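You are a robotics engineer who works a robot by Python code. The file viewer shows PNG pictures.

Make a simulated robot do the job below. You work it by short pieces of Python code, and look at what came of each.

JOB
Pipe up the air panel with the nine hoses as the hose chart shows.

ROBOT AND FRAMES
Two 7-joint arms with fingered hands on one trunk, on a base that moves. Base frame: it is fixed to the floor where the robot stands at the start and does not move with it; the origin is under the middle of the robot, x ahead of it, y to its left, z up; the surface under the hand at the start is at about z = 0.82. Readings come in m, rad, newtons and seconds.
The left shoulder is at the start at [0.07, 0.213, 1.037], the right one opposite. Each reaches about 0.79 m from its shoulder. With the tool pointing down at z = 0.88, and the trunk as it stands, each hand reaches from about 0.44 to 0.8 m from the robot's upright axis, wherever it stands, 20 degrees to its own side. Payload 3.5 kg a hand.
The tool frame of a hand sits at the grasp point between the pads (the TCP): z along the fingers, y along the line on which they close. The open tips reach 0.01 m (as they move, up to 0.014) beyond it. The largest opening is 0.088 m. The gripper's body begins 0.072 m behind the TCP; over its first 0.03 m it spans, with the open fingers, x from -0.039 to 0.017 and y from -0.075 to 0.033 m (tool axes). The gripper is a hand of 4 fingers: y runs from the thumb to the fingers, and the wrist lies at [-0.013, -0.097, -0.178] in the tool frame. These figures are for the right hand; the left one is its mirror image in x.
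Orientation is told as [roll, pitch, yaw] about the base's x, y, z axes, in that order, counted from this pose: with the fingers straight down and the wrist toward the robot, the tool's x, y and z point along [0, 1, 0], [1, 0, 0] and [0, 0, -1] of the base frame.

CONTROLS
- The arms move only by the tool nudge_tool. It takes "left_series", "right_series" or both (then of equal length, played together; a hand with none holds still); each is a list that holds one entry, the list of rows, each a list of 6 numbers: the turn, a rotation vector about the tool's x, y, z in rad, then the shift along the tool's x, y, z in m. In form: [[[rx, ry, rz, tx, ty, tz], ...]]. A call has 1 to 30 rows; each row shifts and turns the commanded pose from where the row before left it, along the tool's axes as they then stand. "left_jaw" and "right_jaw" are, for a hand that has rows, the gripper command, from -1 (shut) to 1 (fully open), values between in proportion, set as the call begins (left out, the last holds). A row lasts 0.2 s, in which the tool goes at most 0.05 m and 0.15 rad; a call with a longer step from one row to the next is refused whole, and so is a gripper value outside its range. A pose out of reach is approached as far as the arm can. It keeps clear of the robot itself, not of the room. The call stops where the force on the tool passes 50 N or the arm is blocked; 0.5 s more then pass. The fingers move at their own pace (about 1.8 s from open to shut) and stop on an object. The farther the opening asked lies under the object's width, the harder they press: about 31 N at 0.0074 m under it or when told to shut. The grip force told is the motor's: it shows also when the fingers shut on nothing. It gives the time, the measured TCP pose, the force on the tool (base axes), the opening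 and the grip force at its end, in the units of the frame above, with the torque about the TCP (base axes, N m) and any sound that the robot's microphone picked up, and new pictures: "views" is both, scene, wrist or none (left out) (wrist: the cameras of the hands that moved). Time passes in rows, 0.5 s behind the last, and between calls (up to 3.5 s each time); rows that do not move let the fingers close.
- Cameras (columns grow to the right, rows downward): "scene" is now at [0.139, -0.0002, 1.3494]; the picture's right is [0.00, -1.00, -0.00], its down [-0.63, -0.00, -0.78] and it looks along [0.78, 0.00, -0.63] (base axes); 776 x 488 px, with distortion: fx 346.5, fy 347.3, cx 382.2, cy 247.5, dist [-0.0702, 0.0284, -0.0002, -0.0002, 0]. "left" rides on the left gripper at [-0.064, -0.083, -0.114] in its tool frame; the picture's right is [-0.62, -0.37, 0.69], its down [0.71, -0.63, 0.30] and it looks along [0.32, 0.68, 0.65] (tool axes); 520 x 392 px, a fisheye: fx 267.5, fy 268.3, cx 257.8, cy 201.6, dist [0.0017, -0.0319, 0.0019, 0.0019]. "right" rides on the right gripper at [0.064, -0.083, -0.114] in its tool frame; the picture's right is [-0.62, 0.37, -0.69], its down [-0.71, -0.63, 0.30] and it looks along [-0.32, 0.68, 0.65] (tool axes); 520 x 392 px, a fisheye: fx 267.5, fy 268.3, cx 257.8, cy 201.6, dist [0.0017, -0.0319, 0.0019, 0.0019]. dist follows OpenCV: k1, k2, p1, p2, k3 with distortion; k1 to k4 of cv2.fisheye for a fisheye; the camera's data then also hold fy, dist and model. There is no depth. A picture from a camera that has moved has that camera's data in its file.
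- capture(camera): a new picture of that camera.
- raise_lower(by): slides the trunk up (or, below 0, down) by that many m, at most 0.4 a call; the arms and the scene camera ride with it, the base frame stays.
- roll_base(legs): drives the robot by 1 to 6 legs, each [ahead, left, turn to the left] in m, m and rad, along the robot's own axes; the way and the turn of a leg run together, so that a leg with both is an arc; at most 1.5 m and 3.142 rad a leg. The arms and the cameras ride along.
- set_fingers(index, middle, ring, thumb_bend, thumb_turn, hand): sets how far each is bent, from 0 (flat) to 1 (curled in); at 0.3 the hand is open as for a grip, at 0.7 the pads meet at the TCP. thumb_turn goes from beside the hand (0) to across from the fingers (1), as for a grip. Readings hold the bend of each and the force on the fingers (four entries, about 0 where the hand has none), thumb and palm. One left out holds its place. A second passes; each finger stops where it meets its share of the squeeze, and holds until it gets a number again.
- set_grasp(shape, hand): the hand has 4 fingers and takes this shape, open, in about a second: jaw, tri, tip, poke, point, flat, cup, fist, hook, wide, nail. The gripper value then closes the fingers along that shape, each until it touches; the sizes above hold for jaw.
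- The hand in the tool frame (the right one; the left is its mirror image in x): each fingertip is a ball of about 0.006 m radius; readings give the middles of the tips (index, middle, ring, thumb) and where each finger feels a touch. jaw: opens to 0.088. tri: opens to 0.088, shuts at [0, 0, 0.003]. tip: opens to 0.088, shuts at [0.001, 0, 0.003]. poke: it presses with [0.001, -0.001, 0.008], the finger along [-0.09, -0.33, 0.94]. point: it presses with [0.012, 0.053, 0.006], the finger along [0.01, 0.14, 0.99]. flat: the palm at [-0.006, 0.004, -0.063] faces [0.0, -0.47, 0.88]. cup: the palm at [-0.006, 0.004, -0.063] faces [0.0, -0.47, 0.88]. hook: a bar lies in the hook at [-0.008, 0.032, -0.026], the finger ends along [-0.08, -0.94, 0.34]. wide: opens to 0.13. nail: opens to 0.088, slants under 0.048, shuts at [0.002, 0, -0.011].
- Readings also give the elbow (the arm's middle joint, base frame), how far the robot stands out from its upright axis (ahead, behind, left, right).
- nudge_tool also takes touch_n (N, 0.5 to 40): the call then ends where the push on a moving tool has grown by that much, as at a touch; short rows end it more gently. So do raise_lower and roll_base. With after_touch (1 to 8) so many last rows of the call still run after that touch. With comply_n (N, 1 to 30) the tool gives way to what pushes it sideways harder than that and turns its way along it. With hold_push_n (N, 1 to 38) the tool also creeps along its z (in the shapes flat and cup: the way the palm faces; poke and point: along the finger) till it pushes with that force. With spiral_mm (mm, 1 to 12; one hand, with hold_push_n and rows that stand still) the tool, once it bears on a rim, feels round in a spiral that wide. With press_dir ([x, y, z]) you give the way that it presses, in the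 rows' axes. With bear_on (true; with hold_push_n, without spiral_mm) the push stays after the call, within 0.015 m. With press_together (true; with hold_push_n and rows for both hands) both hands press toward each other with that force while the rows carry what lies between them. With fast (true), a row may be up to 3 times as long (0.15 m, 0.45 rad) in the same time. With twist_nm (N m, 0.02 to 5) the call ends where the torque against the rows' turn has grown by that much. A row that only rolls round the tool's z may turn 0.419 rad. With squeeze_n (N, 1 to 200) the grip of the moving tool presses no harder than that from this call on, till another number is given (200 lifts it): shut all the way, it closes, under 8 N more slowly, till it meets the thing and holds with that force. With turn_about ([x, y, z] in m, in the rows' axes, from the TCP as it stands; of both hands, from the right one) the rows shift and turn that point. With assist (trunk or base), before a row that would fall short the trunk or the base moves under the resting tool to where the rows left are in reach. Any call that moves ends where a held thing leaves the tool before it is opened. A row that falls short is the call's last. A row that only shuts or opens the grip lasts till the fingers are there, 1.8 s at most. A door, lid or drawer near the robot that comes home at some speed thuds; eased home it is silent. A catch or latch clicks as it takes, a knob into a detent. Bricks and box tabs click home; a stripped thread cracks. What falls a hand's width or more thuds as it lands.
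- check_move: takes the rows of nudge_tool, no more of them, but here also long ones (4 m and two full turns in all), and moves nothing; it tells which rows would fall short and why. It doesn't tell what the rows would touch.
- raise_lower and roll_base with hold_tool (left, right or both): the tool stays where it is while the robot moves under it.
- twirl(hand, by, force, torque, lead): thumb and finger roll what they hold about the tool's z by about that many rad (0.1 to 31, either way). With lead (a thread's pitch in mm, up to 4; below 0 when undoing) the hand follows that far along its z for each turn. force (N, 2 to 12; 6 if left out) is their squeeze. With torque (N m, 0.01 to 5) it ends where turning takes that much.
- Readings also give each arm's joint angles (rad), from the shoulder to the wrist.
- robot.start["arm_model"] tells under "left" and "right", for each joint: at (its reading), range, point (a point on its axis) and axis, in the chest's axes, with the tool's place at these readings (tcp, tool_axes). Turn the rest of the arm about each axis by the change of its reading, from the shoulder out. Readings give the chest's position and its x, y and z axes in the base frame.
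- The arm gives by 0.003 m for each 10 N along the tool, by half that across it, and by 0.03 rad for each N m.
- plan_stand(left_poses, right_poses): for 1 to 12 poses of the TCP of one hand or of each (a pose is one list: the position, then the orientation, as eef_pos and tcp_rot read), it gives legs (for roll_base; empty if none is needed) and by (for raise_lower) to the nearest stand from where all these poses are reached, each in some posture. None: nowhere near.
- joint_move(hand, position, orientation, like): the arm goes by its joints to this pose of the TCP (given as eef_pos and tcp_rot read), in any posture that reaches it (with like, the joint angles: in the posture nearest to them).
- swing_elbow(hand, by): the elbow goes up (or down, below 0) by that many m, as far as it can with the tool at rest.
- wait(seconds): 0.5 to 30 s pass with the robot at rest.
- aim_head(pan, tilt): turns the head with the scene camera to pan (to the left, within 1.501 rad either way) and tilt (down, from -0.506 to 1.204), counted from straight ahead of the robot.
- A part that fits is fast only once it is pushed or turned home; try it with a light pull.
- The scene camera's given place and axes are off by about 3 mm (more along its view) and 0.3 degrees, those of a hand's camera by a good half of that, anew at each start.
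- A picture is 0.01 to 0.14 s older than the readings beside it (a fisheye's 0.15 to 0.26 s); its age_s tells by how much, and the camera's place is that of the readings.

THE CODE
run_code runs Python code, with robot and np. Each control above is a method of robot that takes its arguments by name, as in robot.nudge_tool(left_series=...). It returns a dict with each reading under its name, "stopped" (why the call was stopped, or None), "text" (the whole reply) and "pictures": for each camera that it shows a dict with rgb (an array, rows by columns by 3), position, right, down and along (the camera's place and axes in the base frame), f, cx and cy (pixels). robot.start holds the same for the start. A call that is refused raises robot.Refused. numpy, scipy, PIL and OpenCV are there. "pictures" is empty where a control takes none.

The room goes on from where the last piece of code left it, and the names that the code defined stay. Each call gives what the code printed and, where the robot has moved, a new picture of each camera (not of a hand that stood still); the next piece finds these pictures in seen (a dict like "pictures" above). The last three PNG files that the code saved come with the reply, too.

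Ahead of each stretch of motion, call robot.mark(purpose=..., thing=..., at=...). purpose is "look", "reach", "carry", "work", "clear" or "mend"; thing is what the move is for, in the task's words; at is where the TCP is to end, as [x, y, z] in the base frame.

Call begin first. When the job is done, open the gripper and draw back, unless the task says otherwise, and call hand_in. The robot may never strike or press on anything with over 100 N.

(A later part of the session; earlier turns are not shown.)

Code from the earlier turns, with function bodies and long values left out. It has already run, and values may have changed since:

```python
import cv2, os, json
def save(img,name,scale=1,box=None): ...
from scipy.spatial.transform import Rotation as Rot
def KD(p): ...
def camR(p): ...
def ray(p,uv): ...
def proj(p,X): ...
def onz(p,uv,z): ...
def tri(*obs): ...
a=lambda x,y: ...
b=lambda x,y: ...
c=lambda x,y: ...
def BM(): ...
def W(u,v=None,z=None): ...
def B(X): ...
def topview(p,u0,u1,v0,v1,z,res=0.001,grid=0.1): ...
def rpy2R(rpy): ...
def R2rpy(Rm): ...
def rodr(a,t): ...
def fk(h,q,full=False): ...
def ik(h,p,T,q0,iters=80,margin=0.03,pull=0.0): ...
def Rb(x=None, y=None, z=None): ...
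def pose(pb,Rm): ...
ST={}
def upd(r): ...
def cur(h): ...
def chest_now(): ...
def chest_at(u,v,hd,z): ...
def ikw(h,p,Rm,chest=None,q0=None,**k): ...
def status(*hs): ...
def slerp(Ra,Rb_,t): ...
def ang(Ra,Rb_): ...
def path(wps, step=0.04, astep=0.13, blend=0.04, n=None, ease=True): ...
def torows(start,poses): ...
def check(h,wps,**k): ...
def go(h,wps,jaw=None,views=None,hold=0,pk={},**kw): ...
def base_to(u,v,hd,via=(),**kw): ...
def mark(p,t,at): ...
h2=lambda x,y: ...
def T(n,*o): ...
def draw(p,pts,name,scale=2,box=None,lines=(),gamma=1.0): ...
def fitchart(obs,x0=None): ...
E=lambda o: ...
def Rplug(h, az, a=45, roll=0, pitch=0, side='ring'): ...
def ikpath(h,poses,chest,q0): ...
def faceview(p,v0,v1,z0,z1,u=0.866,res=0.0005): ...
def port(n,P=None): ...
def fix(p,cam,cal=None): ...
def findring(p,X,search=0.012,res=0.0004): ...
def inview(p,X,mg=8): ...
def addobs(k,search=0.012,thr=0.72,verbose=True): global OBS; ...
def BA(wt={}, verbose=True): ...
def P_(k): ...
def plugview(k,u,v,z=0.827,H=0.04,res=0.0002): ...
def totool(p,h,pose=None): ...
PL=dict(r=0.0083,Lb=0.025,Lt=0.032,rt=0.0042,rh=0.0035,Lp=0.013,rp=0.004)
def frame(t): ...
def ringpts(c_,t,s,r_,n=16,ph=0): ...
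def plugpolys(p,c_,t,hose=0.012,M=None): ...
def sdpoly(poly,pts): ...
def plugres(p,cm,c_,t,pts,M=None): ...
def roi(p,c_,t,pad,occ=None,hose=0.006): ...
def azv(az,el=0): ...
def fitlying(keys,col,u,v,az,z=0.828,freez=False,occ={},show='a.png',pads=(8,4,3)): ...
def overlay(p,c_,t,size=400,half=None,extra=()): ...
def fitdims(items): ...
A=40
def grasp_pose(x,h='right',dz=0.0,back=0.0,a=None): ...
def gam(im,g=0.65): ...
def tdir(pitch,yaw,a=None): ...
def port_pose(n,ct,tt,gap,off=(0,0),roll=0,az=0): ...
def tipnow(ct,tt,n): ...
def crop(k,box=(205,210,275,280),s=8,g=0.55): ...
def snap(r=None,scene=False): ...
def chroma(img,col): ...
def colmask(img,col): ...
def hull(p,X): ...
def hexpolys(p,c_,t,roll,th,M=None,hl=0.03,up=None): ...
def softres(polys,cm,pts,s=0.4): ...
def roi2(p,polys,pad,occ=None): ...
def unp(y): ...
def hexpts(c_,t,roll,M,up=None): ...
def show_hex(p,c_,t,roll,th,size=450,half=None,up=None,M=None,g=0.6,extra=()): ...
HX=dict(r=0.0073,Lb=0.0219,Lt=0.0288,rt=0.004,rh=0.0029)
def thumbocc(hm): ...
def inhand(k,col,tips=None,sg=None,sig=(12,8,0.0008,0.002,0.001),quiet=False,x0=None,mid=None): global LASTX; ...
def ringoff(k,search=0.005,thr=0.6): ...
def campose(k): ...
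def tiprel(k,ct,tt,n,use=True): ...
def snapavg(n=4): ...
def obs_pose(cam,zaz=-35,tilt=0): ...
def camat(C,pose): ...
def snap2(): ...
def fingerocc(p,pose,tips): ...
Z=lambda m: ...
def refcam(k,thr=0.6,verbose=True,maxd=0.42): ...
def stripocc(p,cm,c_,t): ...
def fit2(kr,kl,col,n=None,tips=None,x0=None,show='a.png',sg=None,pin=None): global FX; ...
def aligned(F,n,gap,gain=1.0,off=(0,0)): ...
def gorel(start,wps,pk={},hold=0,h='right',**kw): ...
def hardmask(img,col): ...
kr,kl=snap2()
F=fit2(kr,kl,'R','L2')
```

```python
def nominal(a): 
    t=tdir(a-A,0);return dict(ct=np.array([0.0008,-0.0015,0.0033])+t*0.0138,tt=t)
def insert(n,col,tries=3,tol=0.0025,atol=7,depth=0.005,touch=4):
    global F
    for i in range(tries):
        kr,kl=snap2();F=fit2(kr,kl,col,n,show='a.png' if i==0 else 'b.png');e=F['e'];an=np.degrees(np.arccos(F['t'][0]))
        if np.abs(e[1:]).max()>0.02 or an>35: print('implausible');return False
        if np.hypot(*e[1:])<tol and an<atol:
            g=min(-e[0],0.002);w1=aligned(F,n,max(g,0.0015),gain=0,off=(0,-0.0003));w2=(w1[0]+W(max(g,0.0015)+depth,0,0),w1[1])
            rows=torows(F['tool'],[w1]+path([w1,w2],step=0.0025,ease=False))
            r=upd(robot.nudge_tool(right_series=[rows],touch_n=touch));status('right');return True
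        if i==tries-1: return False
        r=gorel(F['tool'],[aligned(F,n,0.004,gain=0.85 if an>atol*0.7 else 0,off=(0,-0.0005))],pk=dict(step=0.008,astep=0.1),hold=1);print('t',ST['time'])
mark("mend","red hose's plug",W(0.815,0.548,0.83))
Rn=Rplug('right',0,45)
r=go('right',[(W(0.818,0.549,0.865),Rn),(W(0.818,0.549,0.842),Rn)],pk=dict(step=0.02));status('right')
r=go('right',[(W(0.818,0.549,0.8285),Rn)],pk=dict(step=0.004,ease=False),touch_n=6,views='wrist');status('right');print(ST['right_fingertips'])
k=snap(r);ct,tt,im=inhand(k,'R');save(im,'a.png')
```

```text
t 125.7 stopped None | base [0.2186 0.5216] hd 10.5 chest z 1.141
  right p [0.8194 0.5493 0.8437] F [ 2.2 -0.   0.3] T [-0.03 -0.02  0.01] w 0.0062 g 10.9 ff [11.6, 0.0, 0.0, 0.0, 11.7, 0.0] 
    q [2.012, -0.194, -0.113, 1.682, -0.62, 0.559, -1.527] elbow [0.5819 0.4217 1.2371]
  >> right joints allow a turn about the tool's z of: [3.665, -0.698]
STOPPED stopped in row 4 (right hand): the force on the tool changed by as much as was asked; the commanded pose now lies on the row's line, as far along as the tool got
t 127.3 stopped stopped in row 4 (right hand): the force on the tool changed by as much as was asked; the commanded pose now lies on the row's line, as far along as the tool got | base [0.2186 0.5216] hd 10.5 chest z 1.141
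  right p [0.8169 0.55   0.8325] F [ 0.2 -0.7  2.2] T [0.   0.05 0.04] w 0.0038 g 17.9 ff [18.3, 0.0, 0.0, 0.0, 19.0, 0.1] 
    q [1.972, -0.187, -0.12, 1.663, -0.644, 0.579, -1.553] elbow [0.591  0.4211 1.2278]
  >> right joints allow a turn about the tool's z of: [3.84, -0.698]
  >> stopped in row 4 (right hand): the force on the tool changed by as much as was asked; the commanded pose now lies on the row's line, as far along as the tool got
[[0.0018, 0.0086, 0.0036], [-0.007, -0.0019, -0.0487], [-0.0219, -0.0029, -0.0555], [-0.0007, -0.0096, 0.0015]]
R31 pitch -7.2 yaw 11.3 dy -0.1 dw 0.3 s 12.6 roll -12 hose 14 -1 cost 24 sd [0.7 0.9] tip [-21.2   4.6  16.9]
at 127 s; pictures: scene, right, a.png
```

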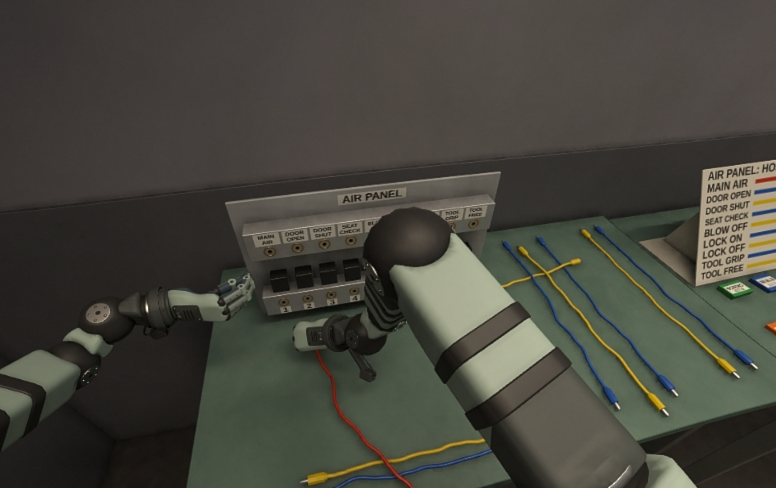

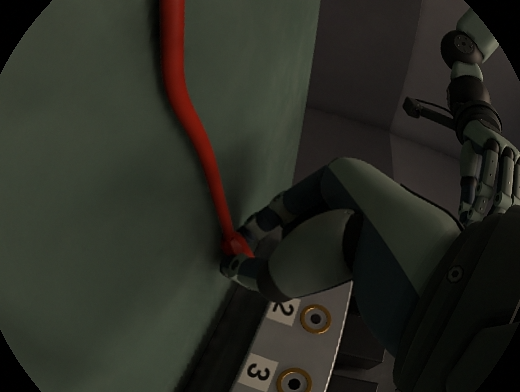

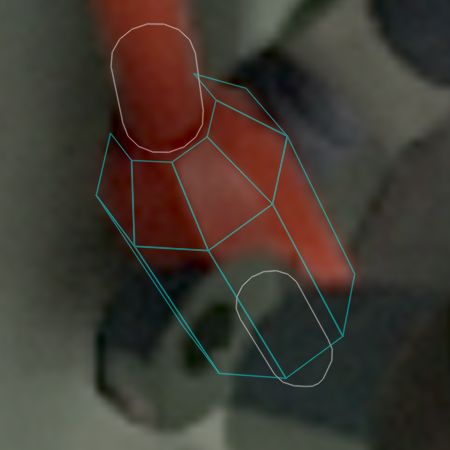

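```python
p,Rm=cur('right')
r=go('right',[(p+W(0,0,-0.0035),Rm)],pk=dict(n=3,ease=False),hold=2,views='wrist');status('right')
k=snap(r);ct,tt,im=inhand(k,'R');save(im,'c.png')
mark("work","red hose into port 2",W(port('L2')-[0.016,0,0]))
Fh=dict(ct=ct,tt=tdir(LASTX[0]-3,LASTX[1]*0.7),tool=cur('right'))
w2=aligned(Fh,'L2',0.007);w1=(w2[0]+W(-0.008,0,-0.015),w2[1])
r=go('right',[w1,w2],pk=dict(step=0.02,astep=0.1),hold=2);status('right')
ok=insert('L2','R');print(ok)
kr,kl=snap2();F=fit2(kr,kl,'R','L2',show='c.png')
```

```text
t 130.8 stopped None | base [0.2186 0.5216] hd 10.5 chest z 1.1394
  right p [0.8172 0.5493 0.8313] F [ 1.  -0.3  6.1] T [-0.02  0.05  0.03] w 0.0032 g 23.8 ff [23.4, 0.1, 0.0, 0.1, 24.5, 0.0] 
    q [1.965, -0.185, -0.122, 1.658, -0.646, 0.581, -1.557] elbow [0.5904 0.4208 1.2242]
  >> right joints allow a turn about the tool's z of: [3.84, -0.698]
R32 pitch -2.5 yaw 5.0 dy 0.4 dw -0.9 s 12.7 roll -5 hose 8 7 cost 24 sd [1.3 1.7] tip [-20.7   1.3  18.6]
t 132.4 stopped None | base [0.2185 0.5215] hd 10.5 chest z 1.1404
  right p [0.8354 0.5481 0.8893] F [0.5 0.1 0.1] T [ 0.   -0.01  0.02] w 0.0057 g 10.4 ff [12.2, 0.0, 0.0, 0.0, 12.0, 0.0] 
    q [2.145, -0.164, -0.103, 1.607, -0.586, 0.241, -1.293] elbow [0.5698 0.41   1.2751]
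  >> right joints allow a turn about the tool's z of: [2.443, -1.92]
R33 ['L3'] corr [ 0.8  1.1 -0.5  1.1 -0.4  0.4] res 0.02
L33 ['L1', 'L2', 'L3', 'L4', 'U1', 'U2', 'U3', 'U4'] corr [-0.8  1.6  0.5  0.3  0.3 -2. ] res 0.23
pitch -13.9 yaw -6.1 dy 1.0 dw 1.0 s 13.8 roll 11 hose -7 6 gapL [0.2 1.5] cost 92
tip rel L2 [-6.3 -3.4 -0.3] az -9.5 el 8.4
t 135.1
R34 ['L3'] corr [ 1.   0.7 -0.2  0.5 -0.7  0.5] res 0.02
L34 ['L1', 'L2', 'U1', 'U2', 'U3', 'U4'] corr [-0.7  1.9  0.3  0.4  0.4 -1.9] res 0.19
pitch -17.1 yaw 4.8 dy 0.9 dw 1.0 s 14.8 roll -14 hose -7 5 gapL [0.5 1.6] cost 99
tip rel L2 [-2.8  4.9  1.1] az 9.4 el 4.3
t 136.3
R35 ['L3'] corr [ 1.4  0.   0.2 -0.  -1.   0.5] res 0.02
L35 ['L1', 'L2', 'L3', 'U1', 'U2', 'U3', 'U4'] corr [-0.7  1.6  0.5  0.4  0.4 -2. ] res 0.19
pitch -15.0 yaw 4.2 dy 1.4 dw 1.6 s 14.0 roll -14 hose -10 -3 gapL [0.4 1.3] cost 84
tip rel L2 [-4.8  1.  -1.5] az 0.8 el -1.4
t 138.3 stopped stopped in row 4 (right hand): the force on the tool changed by as much as was asked; the commanded pose now lies on the row's line, as far along as the tool got | base [0.2185 0.5215] hd 10.5 chest z 1.1404
  right p [0.8434 0.5487 0.8936] F [-2.   2.5 -0.1] T [ 0.05 -0.    0.06] w 0.0037 g 21.5 ff [23.4, 0.1, 0.0, 0.0, 21.5, 0.0] 
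    q [2.101, -0.101, -0.098, 1.41, -0.63, -0.056, -1.147] elbow [0.5812 0.3939 1.2691]
  >> right joints allow a turn about the tool's z of: [2.443, -1.571]
  >> stopped in row 4 (right hand): the force on the tool changed by as much as was asked; the commanded pose now lies on the row's line, as far along as the tool got
True
R36 ['L3'] corr [ 0.9  0.7 -0.2  0.5 -0.6  0.4] res 0.01
L36 ['L1', 'L2', 'U1', 'U2', 'U3', 'U4'] corr [-0.6  1.5  0.1  0.4  0.4 -2. ] res 0.15
pitch -14.9 yaw 1.0 dy 1.1 dw 1.0 s 13.9 roll -9 hose -9 2 gapL [0.4 1.2] cost 88
tip rel L2 [ 3.3  0.5 -0.5] az -2.4 el -1.6
at 139 s; pictures: scene, right, a.png, b.png, c.png
```

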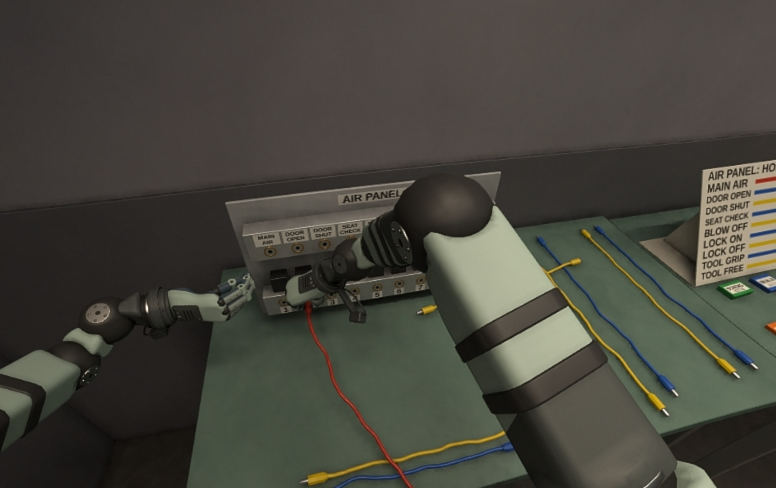

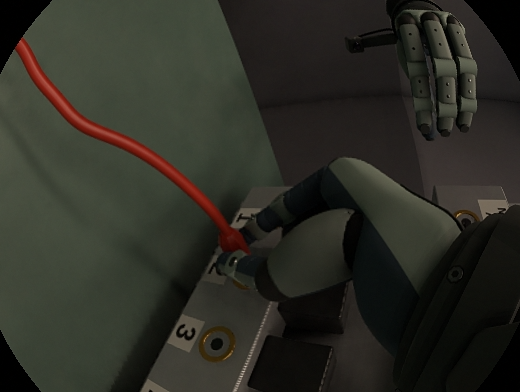

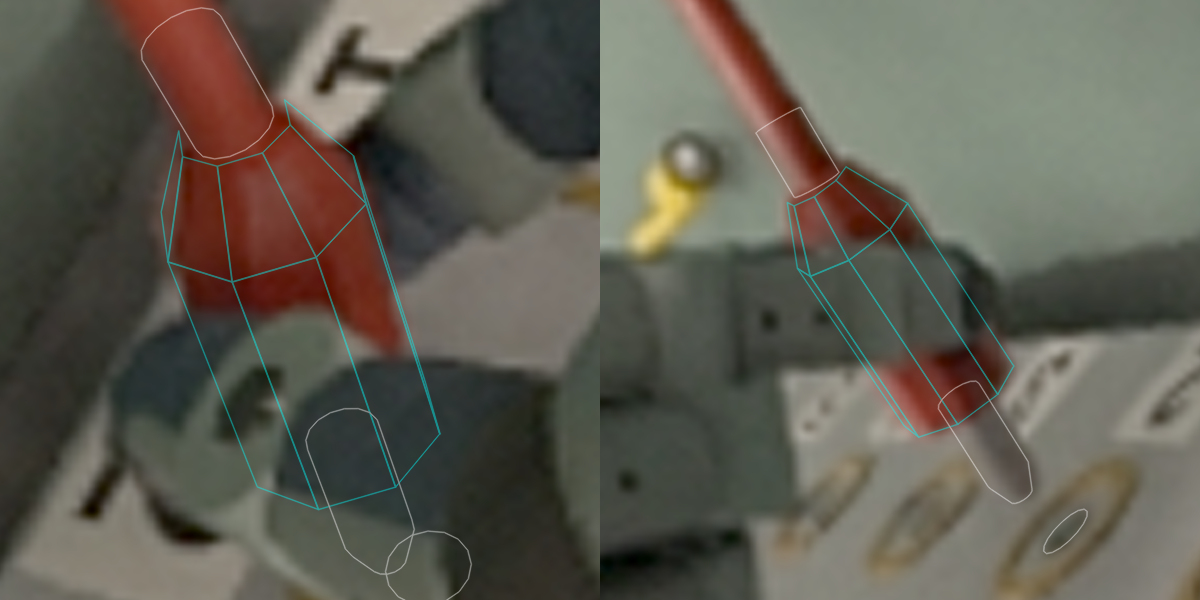

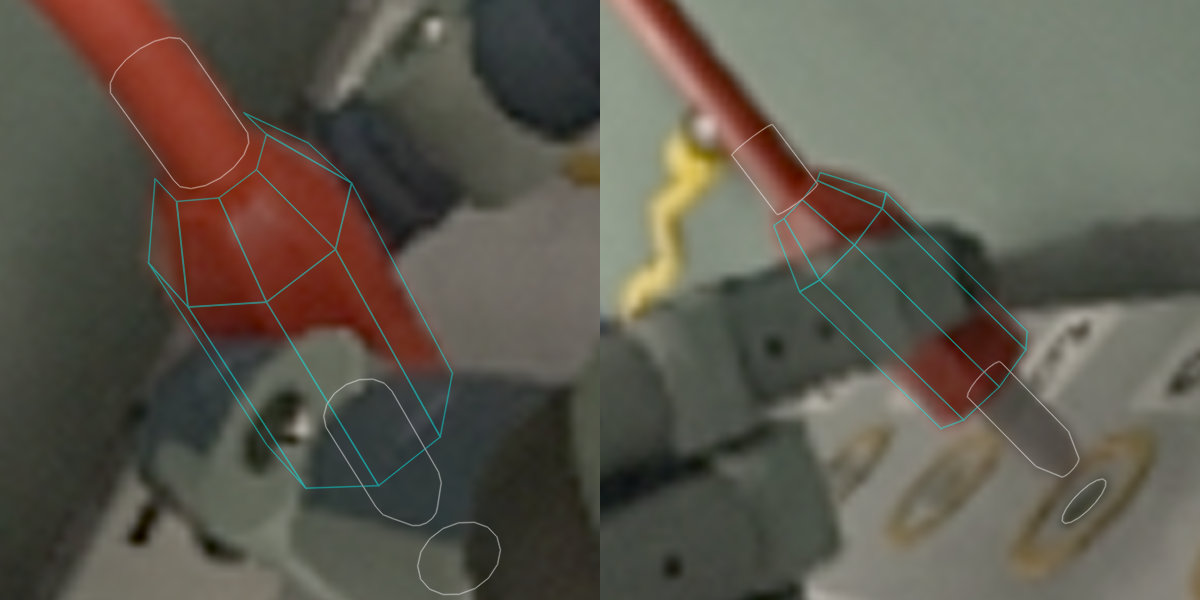

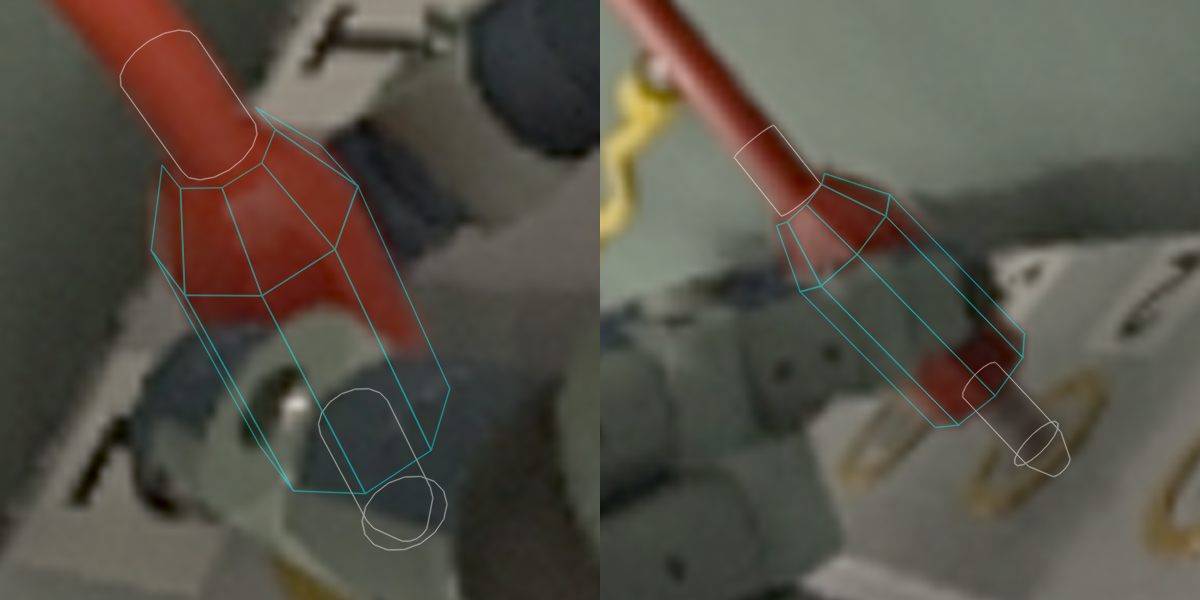

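```python
def about(pose,pt_tool,rv_b,shift_b):
    p,Rm=pose;X=p+Rm@pt_tool;Rn=Rot.from_rotvec(W(np.radians(rv_b))).as_matrix()@Rm
    return X+W(shift_b)-Rn@pt_tool,Rn
s0=cur('right');g=F['ct']-F['tt']*0.0138
wps=[about(s0,g,[0,-3,0],[0.004,0.0007,0]),about(s0,g,[0,-11,0],[0.008,0.0007,0]),about(s0,g,[0,-12,0],[0.0135,0.0007,0])]
r=gorel(s0,wps,pk=dict(step=0.002,astep=0.05,ease=False,blend=0.0005),touch_n=16);status('right');print(B(cur('right')[0]-s0[0]))
kr,kl=snap2();F=fit2(kr,kl,'R','L2',show='a.png')
uv=proj(P_(kl),W(port('L2')));x0,y0=int(uv[0])-70,int(uv[1])-50;save(crop(kl,(x0,y0,x0+120,y0+110),8,0.65),'b.png')
```

```text
t 143.1 stopped None | base [0.2184 0.5215] hd 10.5 chest z 1.1399
  right p [0.8492 0.5502 0.8932] F [-15.2  -0.7  -0.4] T [-0.01  0.1   0.07] w 0.0032 g 23.9 ff [25.5, 0.0, 0.1, 0.0, 26.4, 0.0] 
    q [2.11, -0.147, -0.113, 1.518, -0.6, 0.195, -1.274] elbow [0.5783 0.4039 1.2678]
  >> right joints allow a turn about the tool's z of: [2.443, -1.92]
[ 0.0057  0.0014 -0.0004]
R37 ['L3'] corr [-0.4  0.6 -0.4  0.6  0.3 -0.1] res 0.01
L37 ['L1', 'U1', 'U2', 'U3'] corr [ 0.2  1.7  0.7  0.5 -0.   0.4] res 0.11
pitch -6.2 yaw 0.4 dy 1.5 dw 1.0 s 12.3 roll -2 hose -8 1 gapL [-0.9  0.7] cost 131
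tip rel L2 [ 8.2  1.6 -0.4] az -2.7 el 0.9
at 143 s; pictures: scene, right, a.png, b.png
```

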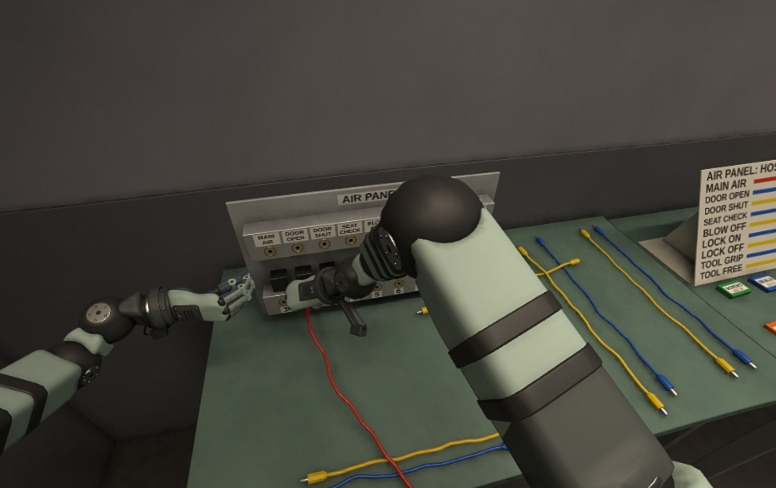

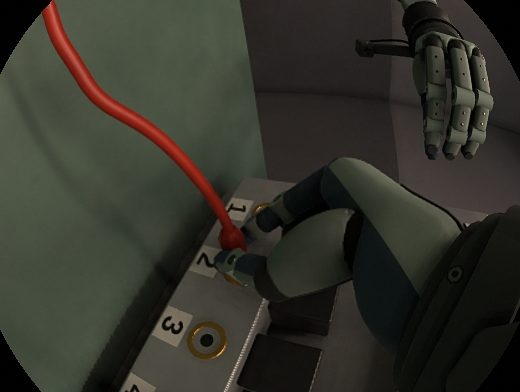

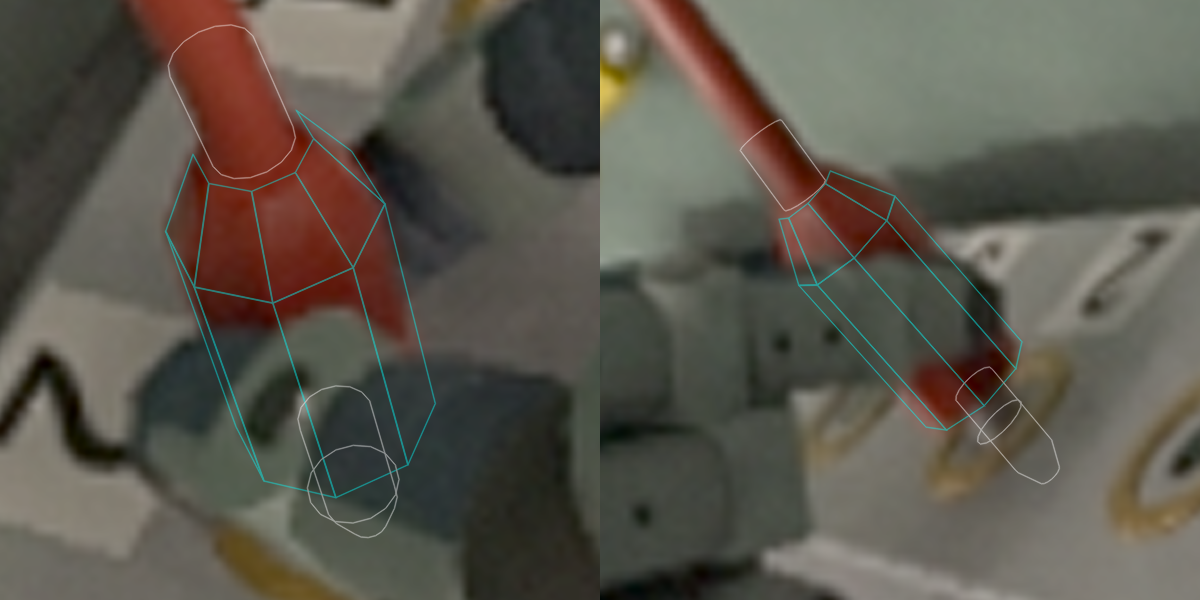

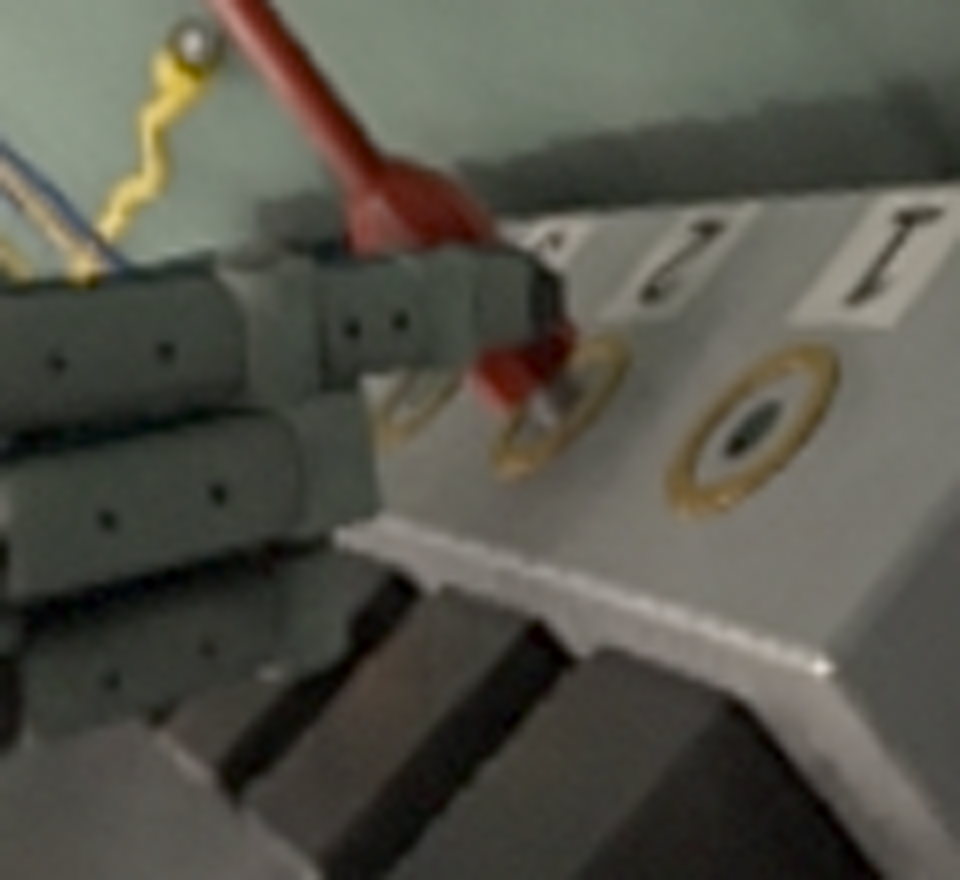

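```python
s0=cur('right');pd=s0[1].T@W(1,0,0)
r=upd(robot.nudge_tool(right_series=[[[0.]*6]*5],hold_push_n=22,press_dir=[float(v) for v in pd],squeeze_n=200));status('right');print(B(cur('right')[0]-s0[0]),ST['right_fingertips'])
kr,kl=snap2();F=fit2(kr,kl,'R','L2',show='a.png')
uv=proj(P_(kl),W(port('L2')));x0,y0=int(uv[0])-70,int(uv[1])-50;save(crop(kl,(x0,y0,x0+120,y0+110),8,0.65),'b.png')
```

```text
t 144.5 stopped None | base [0.2185 0.5215] hd 10.5 chest z 1.141
  right p [0.8498 0.5497 0.8932] F [-20.3  -1.8   0.1] T [-0.04  0.1   0.09] w 0.0032 g 31.3 ff [29.3, 0.0, 0.0, 0.0, 32.2, 0.0] 
    q [2.103, -0.143, -0.113, 1.499, -0.599, 0.18, -1.267] elbow [0.5814 0.4043 1.2625]
  >> right joints allow a turn about the tool's z of: [2.443, -2.094]
[ 0.0006 -0.0005  0.    ] [[0.0017, 0.0078, 0.004], [-0.007, -0.0019, -0.0487], [-0.0219, -0.0029, -0.0555], [0.0048, -0.0111, 0.0018]]
R38 ['L3'] corr [ 0.  -0.5  0.3 -0.5 -0.1 -0.1] res 0.01
L38 ['L1', 'U1', 'U2', 'U3', 'U4'] corr [-1.2  2.5  0.6  1.1 -0.1 -1.5] res 0.25
pitch -6.0 yaw 0.3 dy 1.9 dw 1.2 s 12.2 roll -8 hose -10 -2 gapL [-0.7  1.4] cost 122
tip rel L2 [ 7.9  2.1 -0.8] az -2.6 el 0.4
at 145 s; pictures: scene, a.png, b.png
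```

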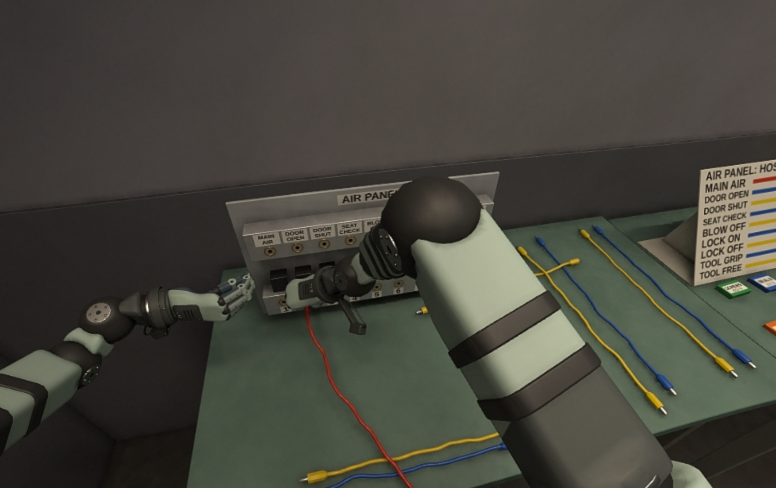

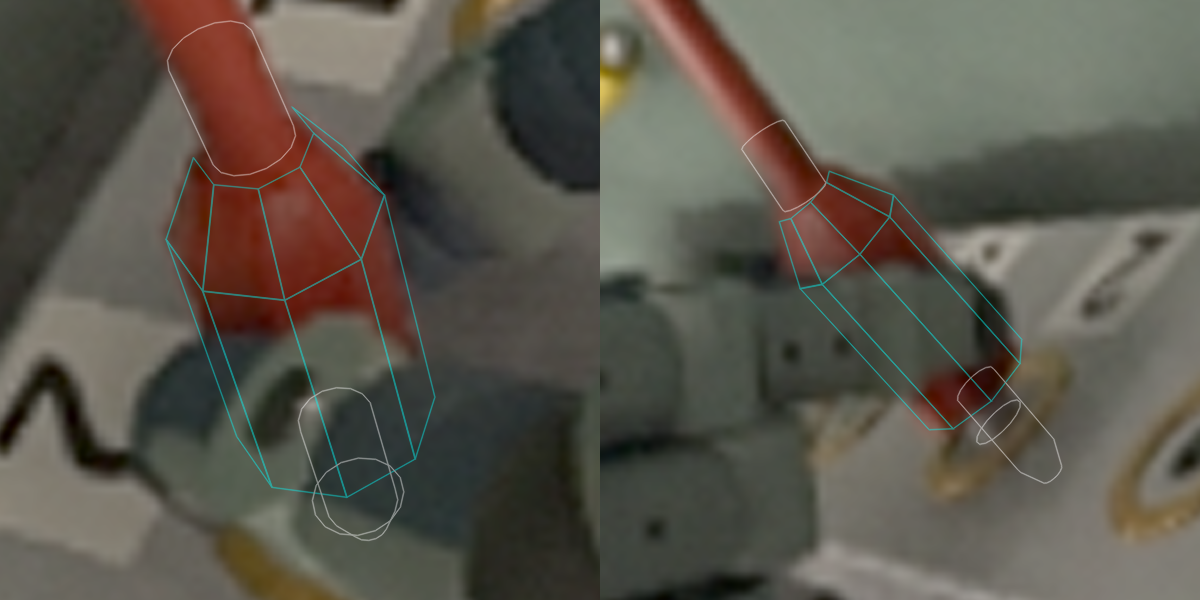

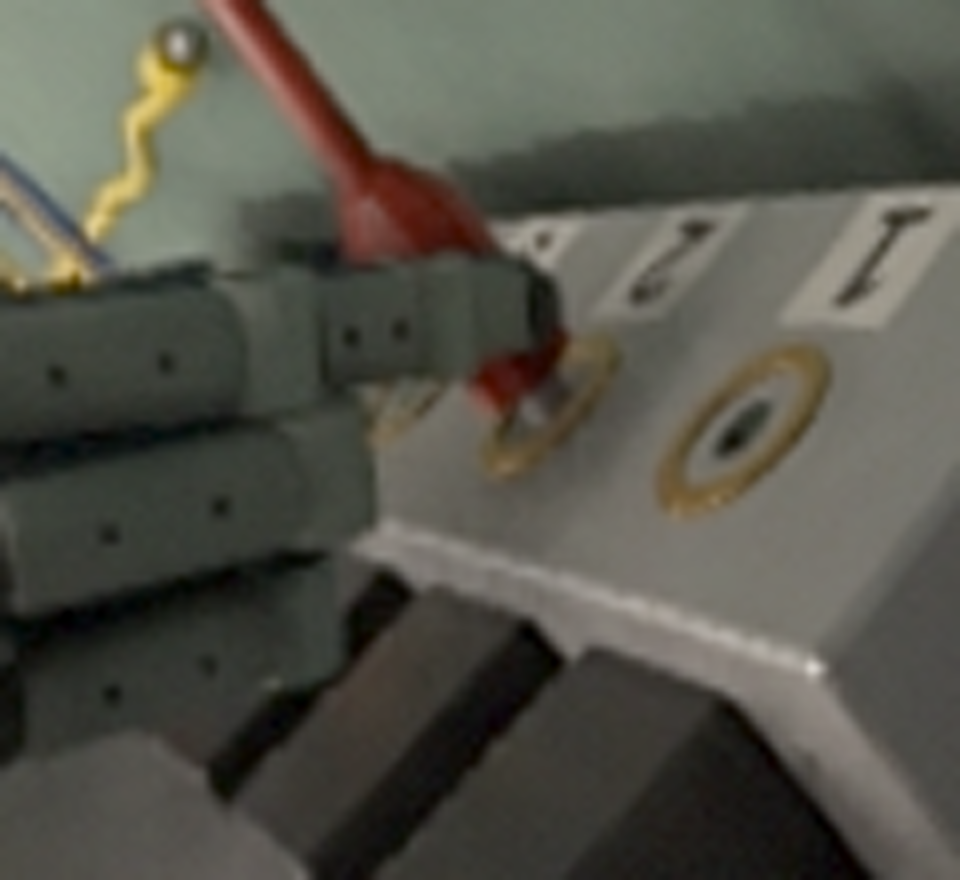

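```python
print(r['text'])
s0=cur('right');pd=s0[1].T@W(1,0,0);g=F['ct']-F['tt']*0.0122
rows=torows(s0,path([s0,about(s0,g,[0,0,7],[0,-0.0005,0])],n=5,ease=False))+[[0.]*6]*2
r=upd(robot.nudge_tool(right_series=[rows],hold_push_n=24,press_dir=[float(v) for v in pd]));status('right');print(B(cur('right')[0]-s0[0]),ST['right_fingertips'])
kr,kl=snap2();F=fit2(kr,kl,'R','L2',show='a.png')
uv=proj(P_(kl),W(port('L2')));x0,y0=int(uv[0])-70,int(uv[1])-50;save(crop(kl,(x0,y0,x0+120,y0+110),8,0.65),'b.png')
```

```text
time: 144.5
left_eef_pos: [0.9174, 0.491, 1.0084]
left_tcp_rot: [1.502, 0.049, -2.48]
left_contact_force: [-0.4, -0.4, 0.4]
left_mean force: [-0.36, 0.06, -0.22]
left_wrist_torque: [0.02, 0.0, 0.0]
left_width: 0.0027
left_grip_force: 0.1
left_shape: jaw
left_bend: [0.68, 0.68, 0.67, 0.68, 1.0]
left_finger forces: [0.0, 0.1, 0.1, 0.1, 0.1, 0.0]
left_fingertips: [[-0.0039, 0.0076, 0.0039], [0.0089, 0.0082, 0.0038], [0.0229, 0.009, -0.0003], [-0.0002, -0.0083, 0.003]]
left_joint angles: [1.578, 0.461, 0.918, 1.028, -0.838, -0.871, -2.733]
left_elbow: [0.6455, 0.7947, 1.127]
right_eef_pos: [0.9329, 0.3923, 0.8932]
right_tcp_rot: [-0.599, -0.013, 1.344]
right_contact_force: [-20.3, 1.8, 0.1]
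right_mean force: [-18.81, 2.31, 0.38]
right_wrist_torque: [-0.02, 0.11, 0.09]
right_width: 0.0032
right_grip_force: 31.3
right_shape: tip
right_bend: [0.66, 1.0, 1.0, 0.65, 0.99]
right_finger forces: [29.3, 0.0, 0.0, 0.0, 32.2, 0.0]
right_fingertips: [[0.0017, 0.0078, 0.004], [-0.007, -0.0019, -0.0487], [-0.0219, -0.0029, -0.0555], [0.0048, -0.0111, 0.0018]]
right_touch: [[0.0021, 0.0051, 0.0038], -, -, [0.0052, -0.0084, 0.0024]]
right_joint angles: [2.103, -0.143, -0.113, 1.499, -0.599, 0.18, -1.267]
right_elbow: [0.6432, 0.2962, 1.2625]
right joints allow a turn about the tool's z of: [2.443, -2.094]
trunk travel left (down, up): [-0.704, 0.136]
robot x, y, heading: [0.3065, 0.4752, 0.008]
stands out: [0.649, 0.265, 0.4, 0.272]
chest position: [0.3033, 0.4717, 1.141]
chest axes: [[1.0, 0.0047, -0.0001], [-0.0047, 1.0, -0.001], [0.0001, 0.001, 1.0]]
head pan, tilt: [-0.398, 0.702]
t 146.2 stopped None | base [0.2185 0.5215] hd 10.5 chest z 1.1417
  right p [0.8541 0.5497 0.8934] F [-21.8  -1.8   2.7] T [-0.1   0.16  0.11] w 0.0036 g 31.1 ff [29.2, 0.0, 0.1, 0.0, 32.6, 0.0] 
    q [2.056, -0.101, -0.15, 1.403, -0.719, 0.079, -1.361] elbow [0.5883 0.3946 1.2535]
  >> right joints allow a turn about the tool's z of: [2.793, -2.094]
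[0.0044 0.0001 0.0002] [[0.0006, 0.0079, 0.004], [-0.007, -0.0019, -0.0487], [-0.0219, -0.0029, -0.0555], [0.0082, -0.0096, 0.0015]]
R39 ['L3'] corr [ 1.1 -0.4  0.5 -0.5 -1.1  0.3] res 0.02
L39 ['L1', 'L2', 'U1', 'U2', 'U3', 'U4'] corr [-1.   3.   0.2  1.2  0.1 -1.4] res 0.08
pitch -7.7 yaw -6.9 dy 2.1 dw 1.4 s 10.3 roll -3 hose -6 -3 gapL [0.1 1. ] cost 95
tip rel L2 [7.9 2.  0.2] az -2.4 el 2.0
at 146 s; pictures: scene, right, a.png, b.png
```

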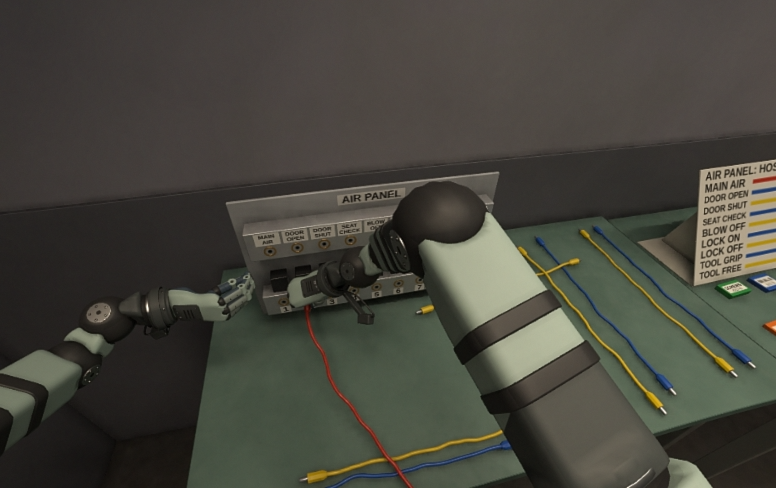

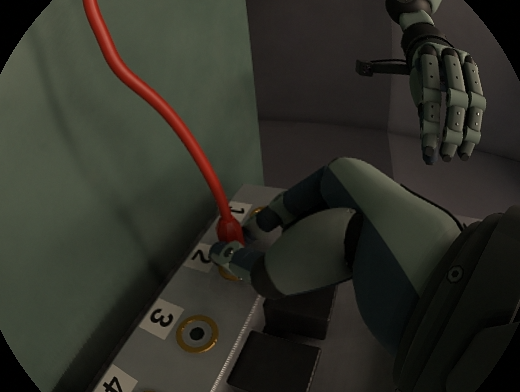

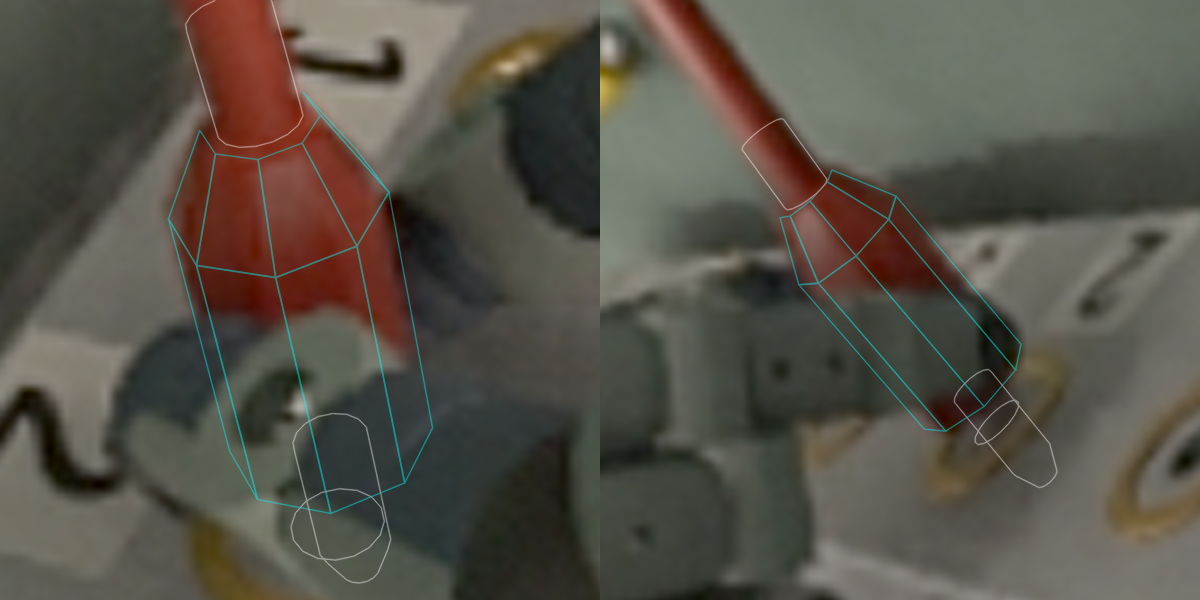

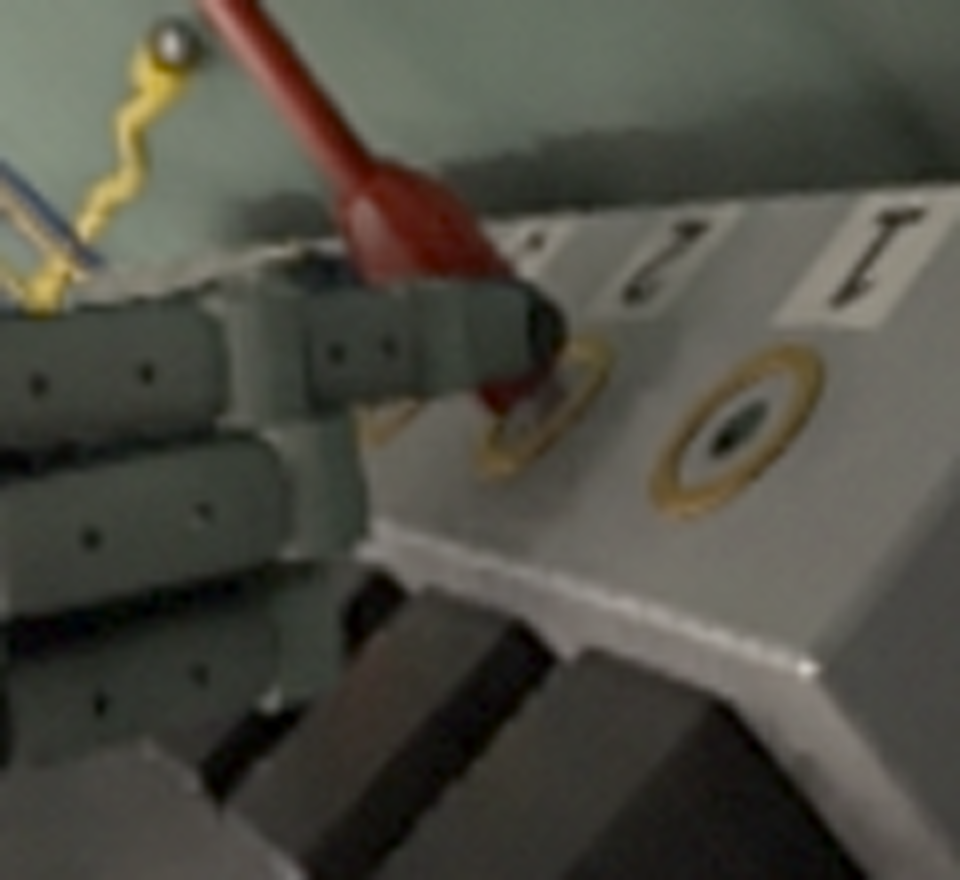

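```python
s0=cur('right');g=F['ct']-F['tt']*0.0105
r=gorel(s0,[about(s0,g,[0,0,-6],[-0.012,0,0])],pk=dict(n=4,ease=False),hold=2);status('right');print(B(cur('right')[0]-s0[0]),ST['right_fingertips'])
kr,kl=snap2();F=fit2(kr,kl,'R','L2',show='a.png')
```

```text
t 147.6 stopped None | base [0.2187 0.5216] hd 10.5 chest z 1.1408
  right p [0.8519 0.5486 0.8944] F [-4.7  1.3  0.5] T [-0.01  0.02  0.19] w 0.0033 g 31.2 ff [30.0, 0.0, 0.1, 0.0, 29.8, 0.1] 
    q [2.11, -0.143, -0.126, 1.513, -0.623, 0.188, -1.3] elbow [0.5772 0.4056 1.2664]
  >> right joints allow a turn about the tool's z of: [2.618, -1.92]
[-0.0022 -0.0011  0.001 ] [[0.001, 0.0093, 0.0044], [-0.007, -0.0019, -0.0487], [-0.0219, -0.0029, -0.0555], [0.0056, -0.0098, 0.0022]]
R40 ['L3'] corr [ 0.8  0.5 -0.1  0.3 -0.5  0.4] res 0.01
L40 ['L1', 'U1', 'U2', 'U3'] corr [-1.9  1.7 -0.5  0.5 -0.  -1.2] res 0.25
pitch -5.8 yaw -2.4 dy 0.9 dw 0.5 s 10.8 roll -0 hose -8 -2 gapL [-0.4  0.3] cost 128
tip rel L2 [7.6 0.8 0.1] az -3.9 el 0.9
at 148 s; pictures: scene, right, a.png
```

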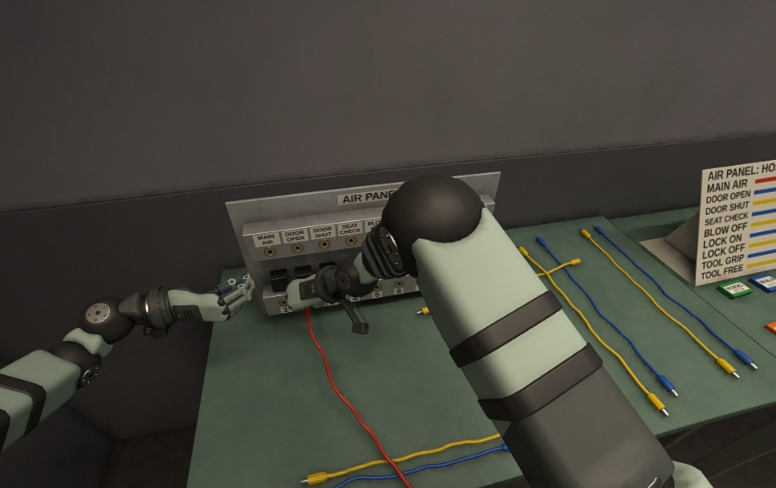

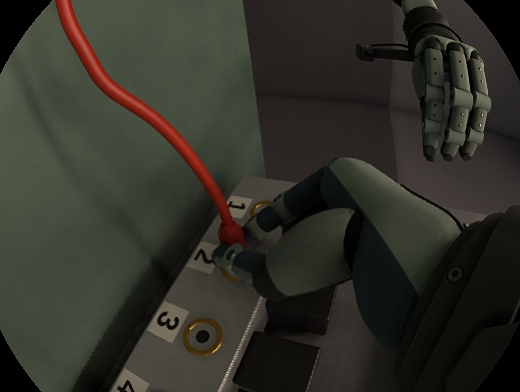

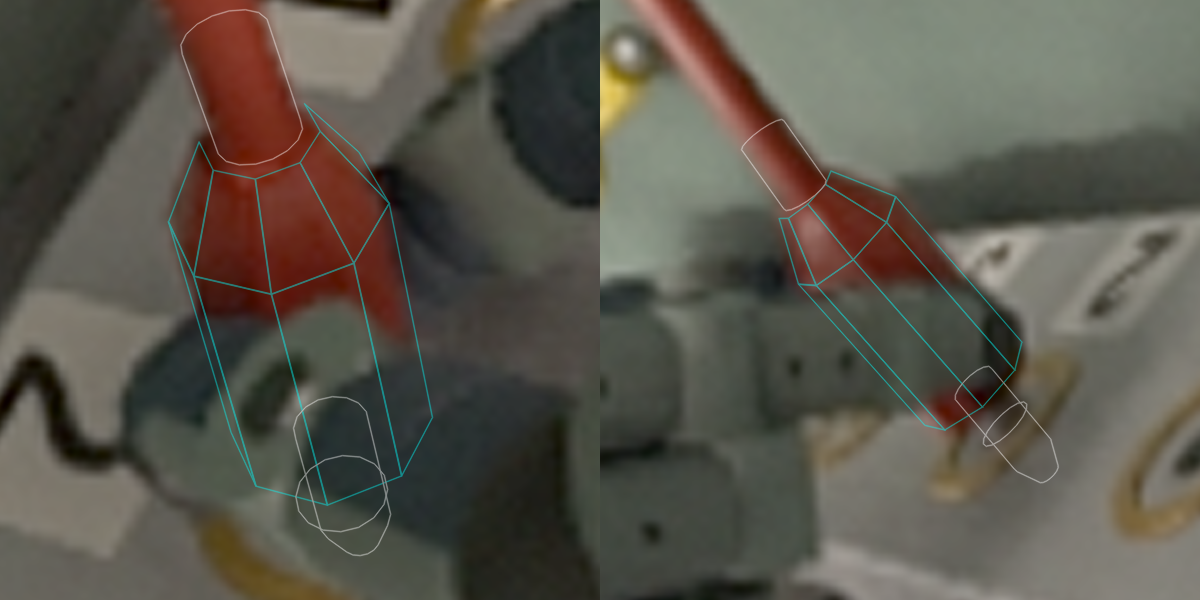

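```python
def seat_pose(n,depth,a,sg=0.015,az=0,roll=0):
    Rm=Rplug('right',az,a,roll=roll);g=port(n)+[depth-PL['Lp']-sg,0,0]
    return W(g)-Rm@np.array([0.0005,-0.001,0.003]),Rm
mark("work","red hose into port 2",seat_pose('L2',0.014,65)[0])
r=upd(robot.nudge_tool(right_series=[[[0.]*6]],right_jaw=-0.4));status('right');print(ST['right_fingertips'])
sp=seat_pose('L2',0.008,65,sg=0.016)
t=check('right',[sp])
r=go('right',[sp],pk=dict(step=0.01,astep=0.1),hold=1);status('right');print(B(sp[0]))
kr,kl=snap2()
uv=proj(P_(kl),W(port('L2')));x0,y0=int(uv[0])-70,int(uv[1])-50;save(crop(kl,(x0,y0,x0+120,y0+110),8,0.65),'b.png')
save(crop(kr,(180,190,300,310),7),'a.png')
```

```text
t 149.7 stopped None | base [0.2186 0.5216] hd 10.5 chest z 1.1409
  right p [0.8522 0.5484 0.894 ] F [-0.7 -0.2 -0.3] T [-0.   -0.03 -0.03] w 0.0267 g 0.1 ff [0.0, 0.1, 0.1, 0.0, 0.1, 0.0] 
    q [2.112, -0.145, -0.126, 1.517, -0.623, 0.19, -1.3] elbow [0.5743 0.4052 1.266 ]
  >> right joints allow a turn about the tool's z of: [1.745, -1.92]
[[0.0, 0.0199, 0.0025], [-0.0067, -0.0031, -0.0399], [-0.0203, -0.0063, -0.0476], [-0.0004, -0.0197, 0.0033]]
check right 6 every row is in reach
right fingertips at the last pose, as now bent (base frame): [[0.935, 0.411, 0.89], [0.895, 0.395, 0.914], [0.894, 0.392, 0.93], [0.927, 0.371, 0.89]]
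t 151.7 stopped None | base [0.2186 0.5216] hd 10.5 chest z 1.1393
  right p [0.8449 0.5478 0.891 ] F [-0.3 -0.2  0. ] T [-0.01 -0.04 -0.02] w 0.0261 g 0.0 ff [0.0, 0.0, 0.1, 0.0, 0.0, 0.0] 
    q [2.021, -0.197, -0.11, 1.738, -0.674, 0.89, -1.787] elbow [0.5803 0.4245 1.2402]
  >> right joints allow a turn about the tool's z of: [4.887, -0.349]
[0.8438 0.5491 0.8907]
at 152 s; pictures: scene, right, b.png, a.png
```

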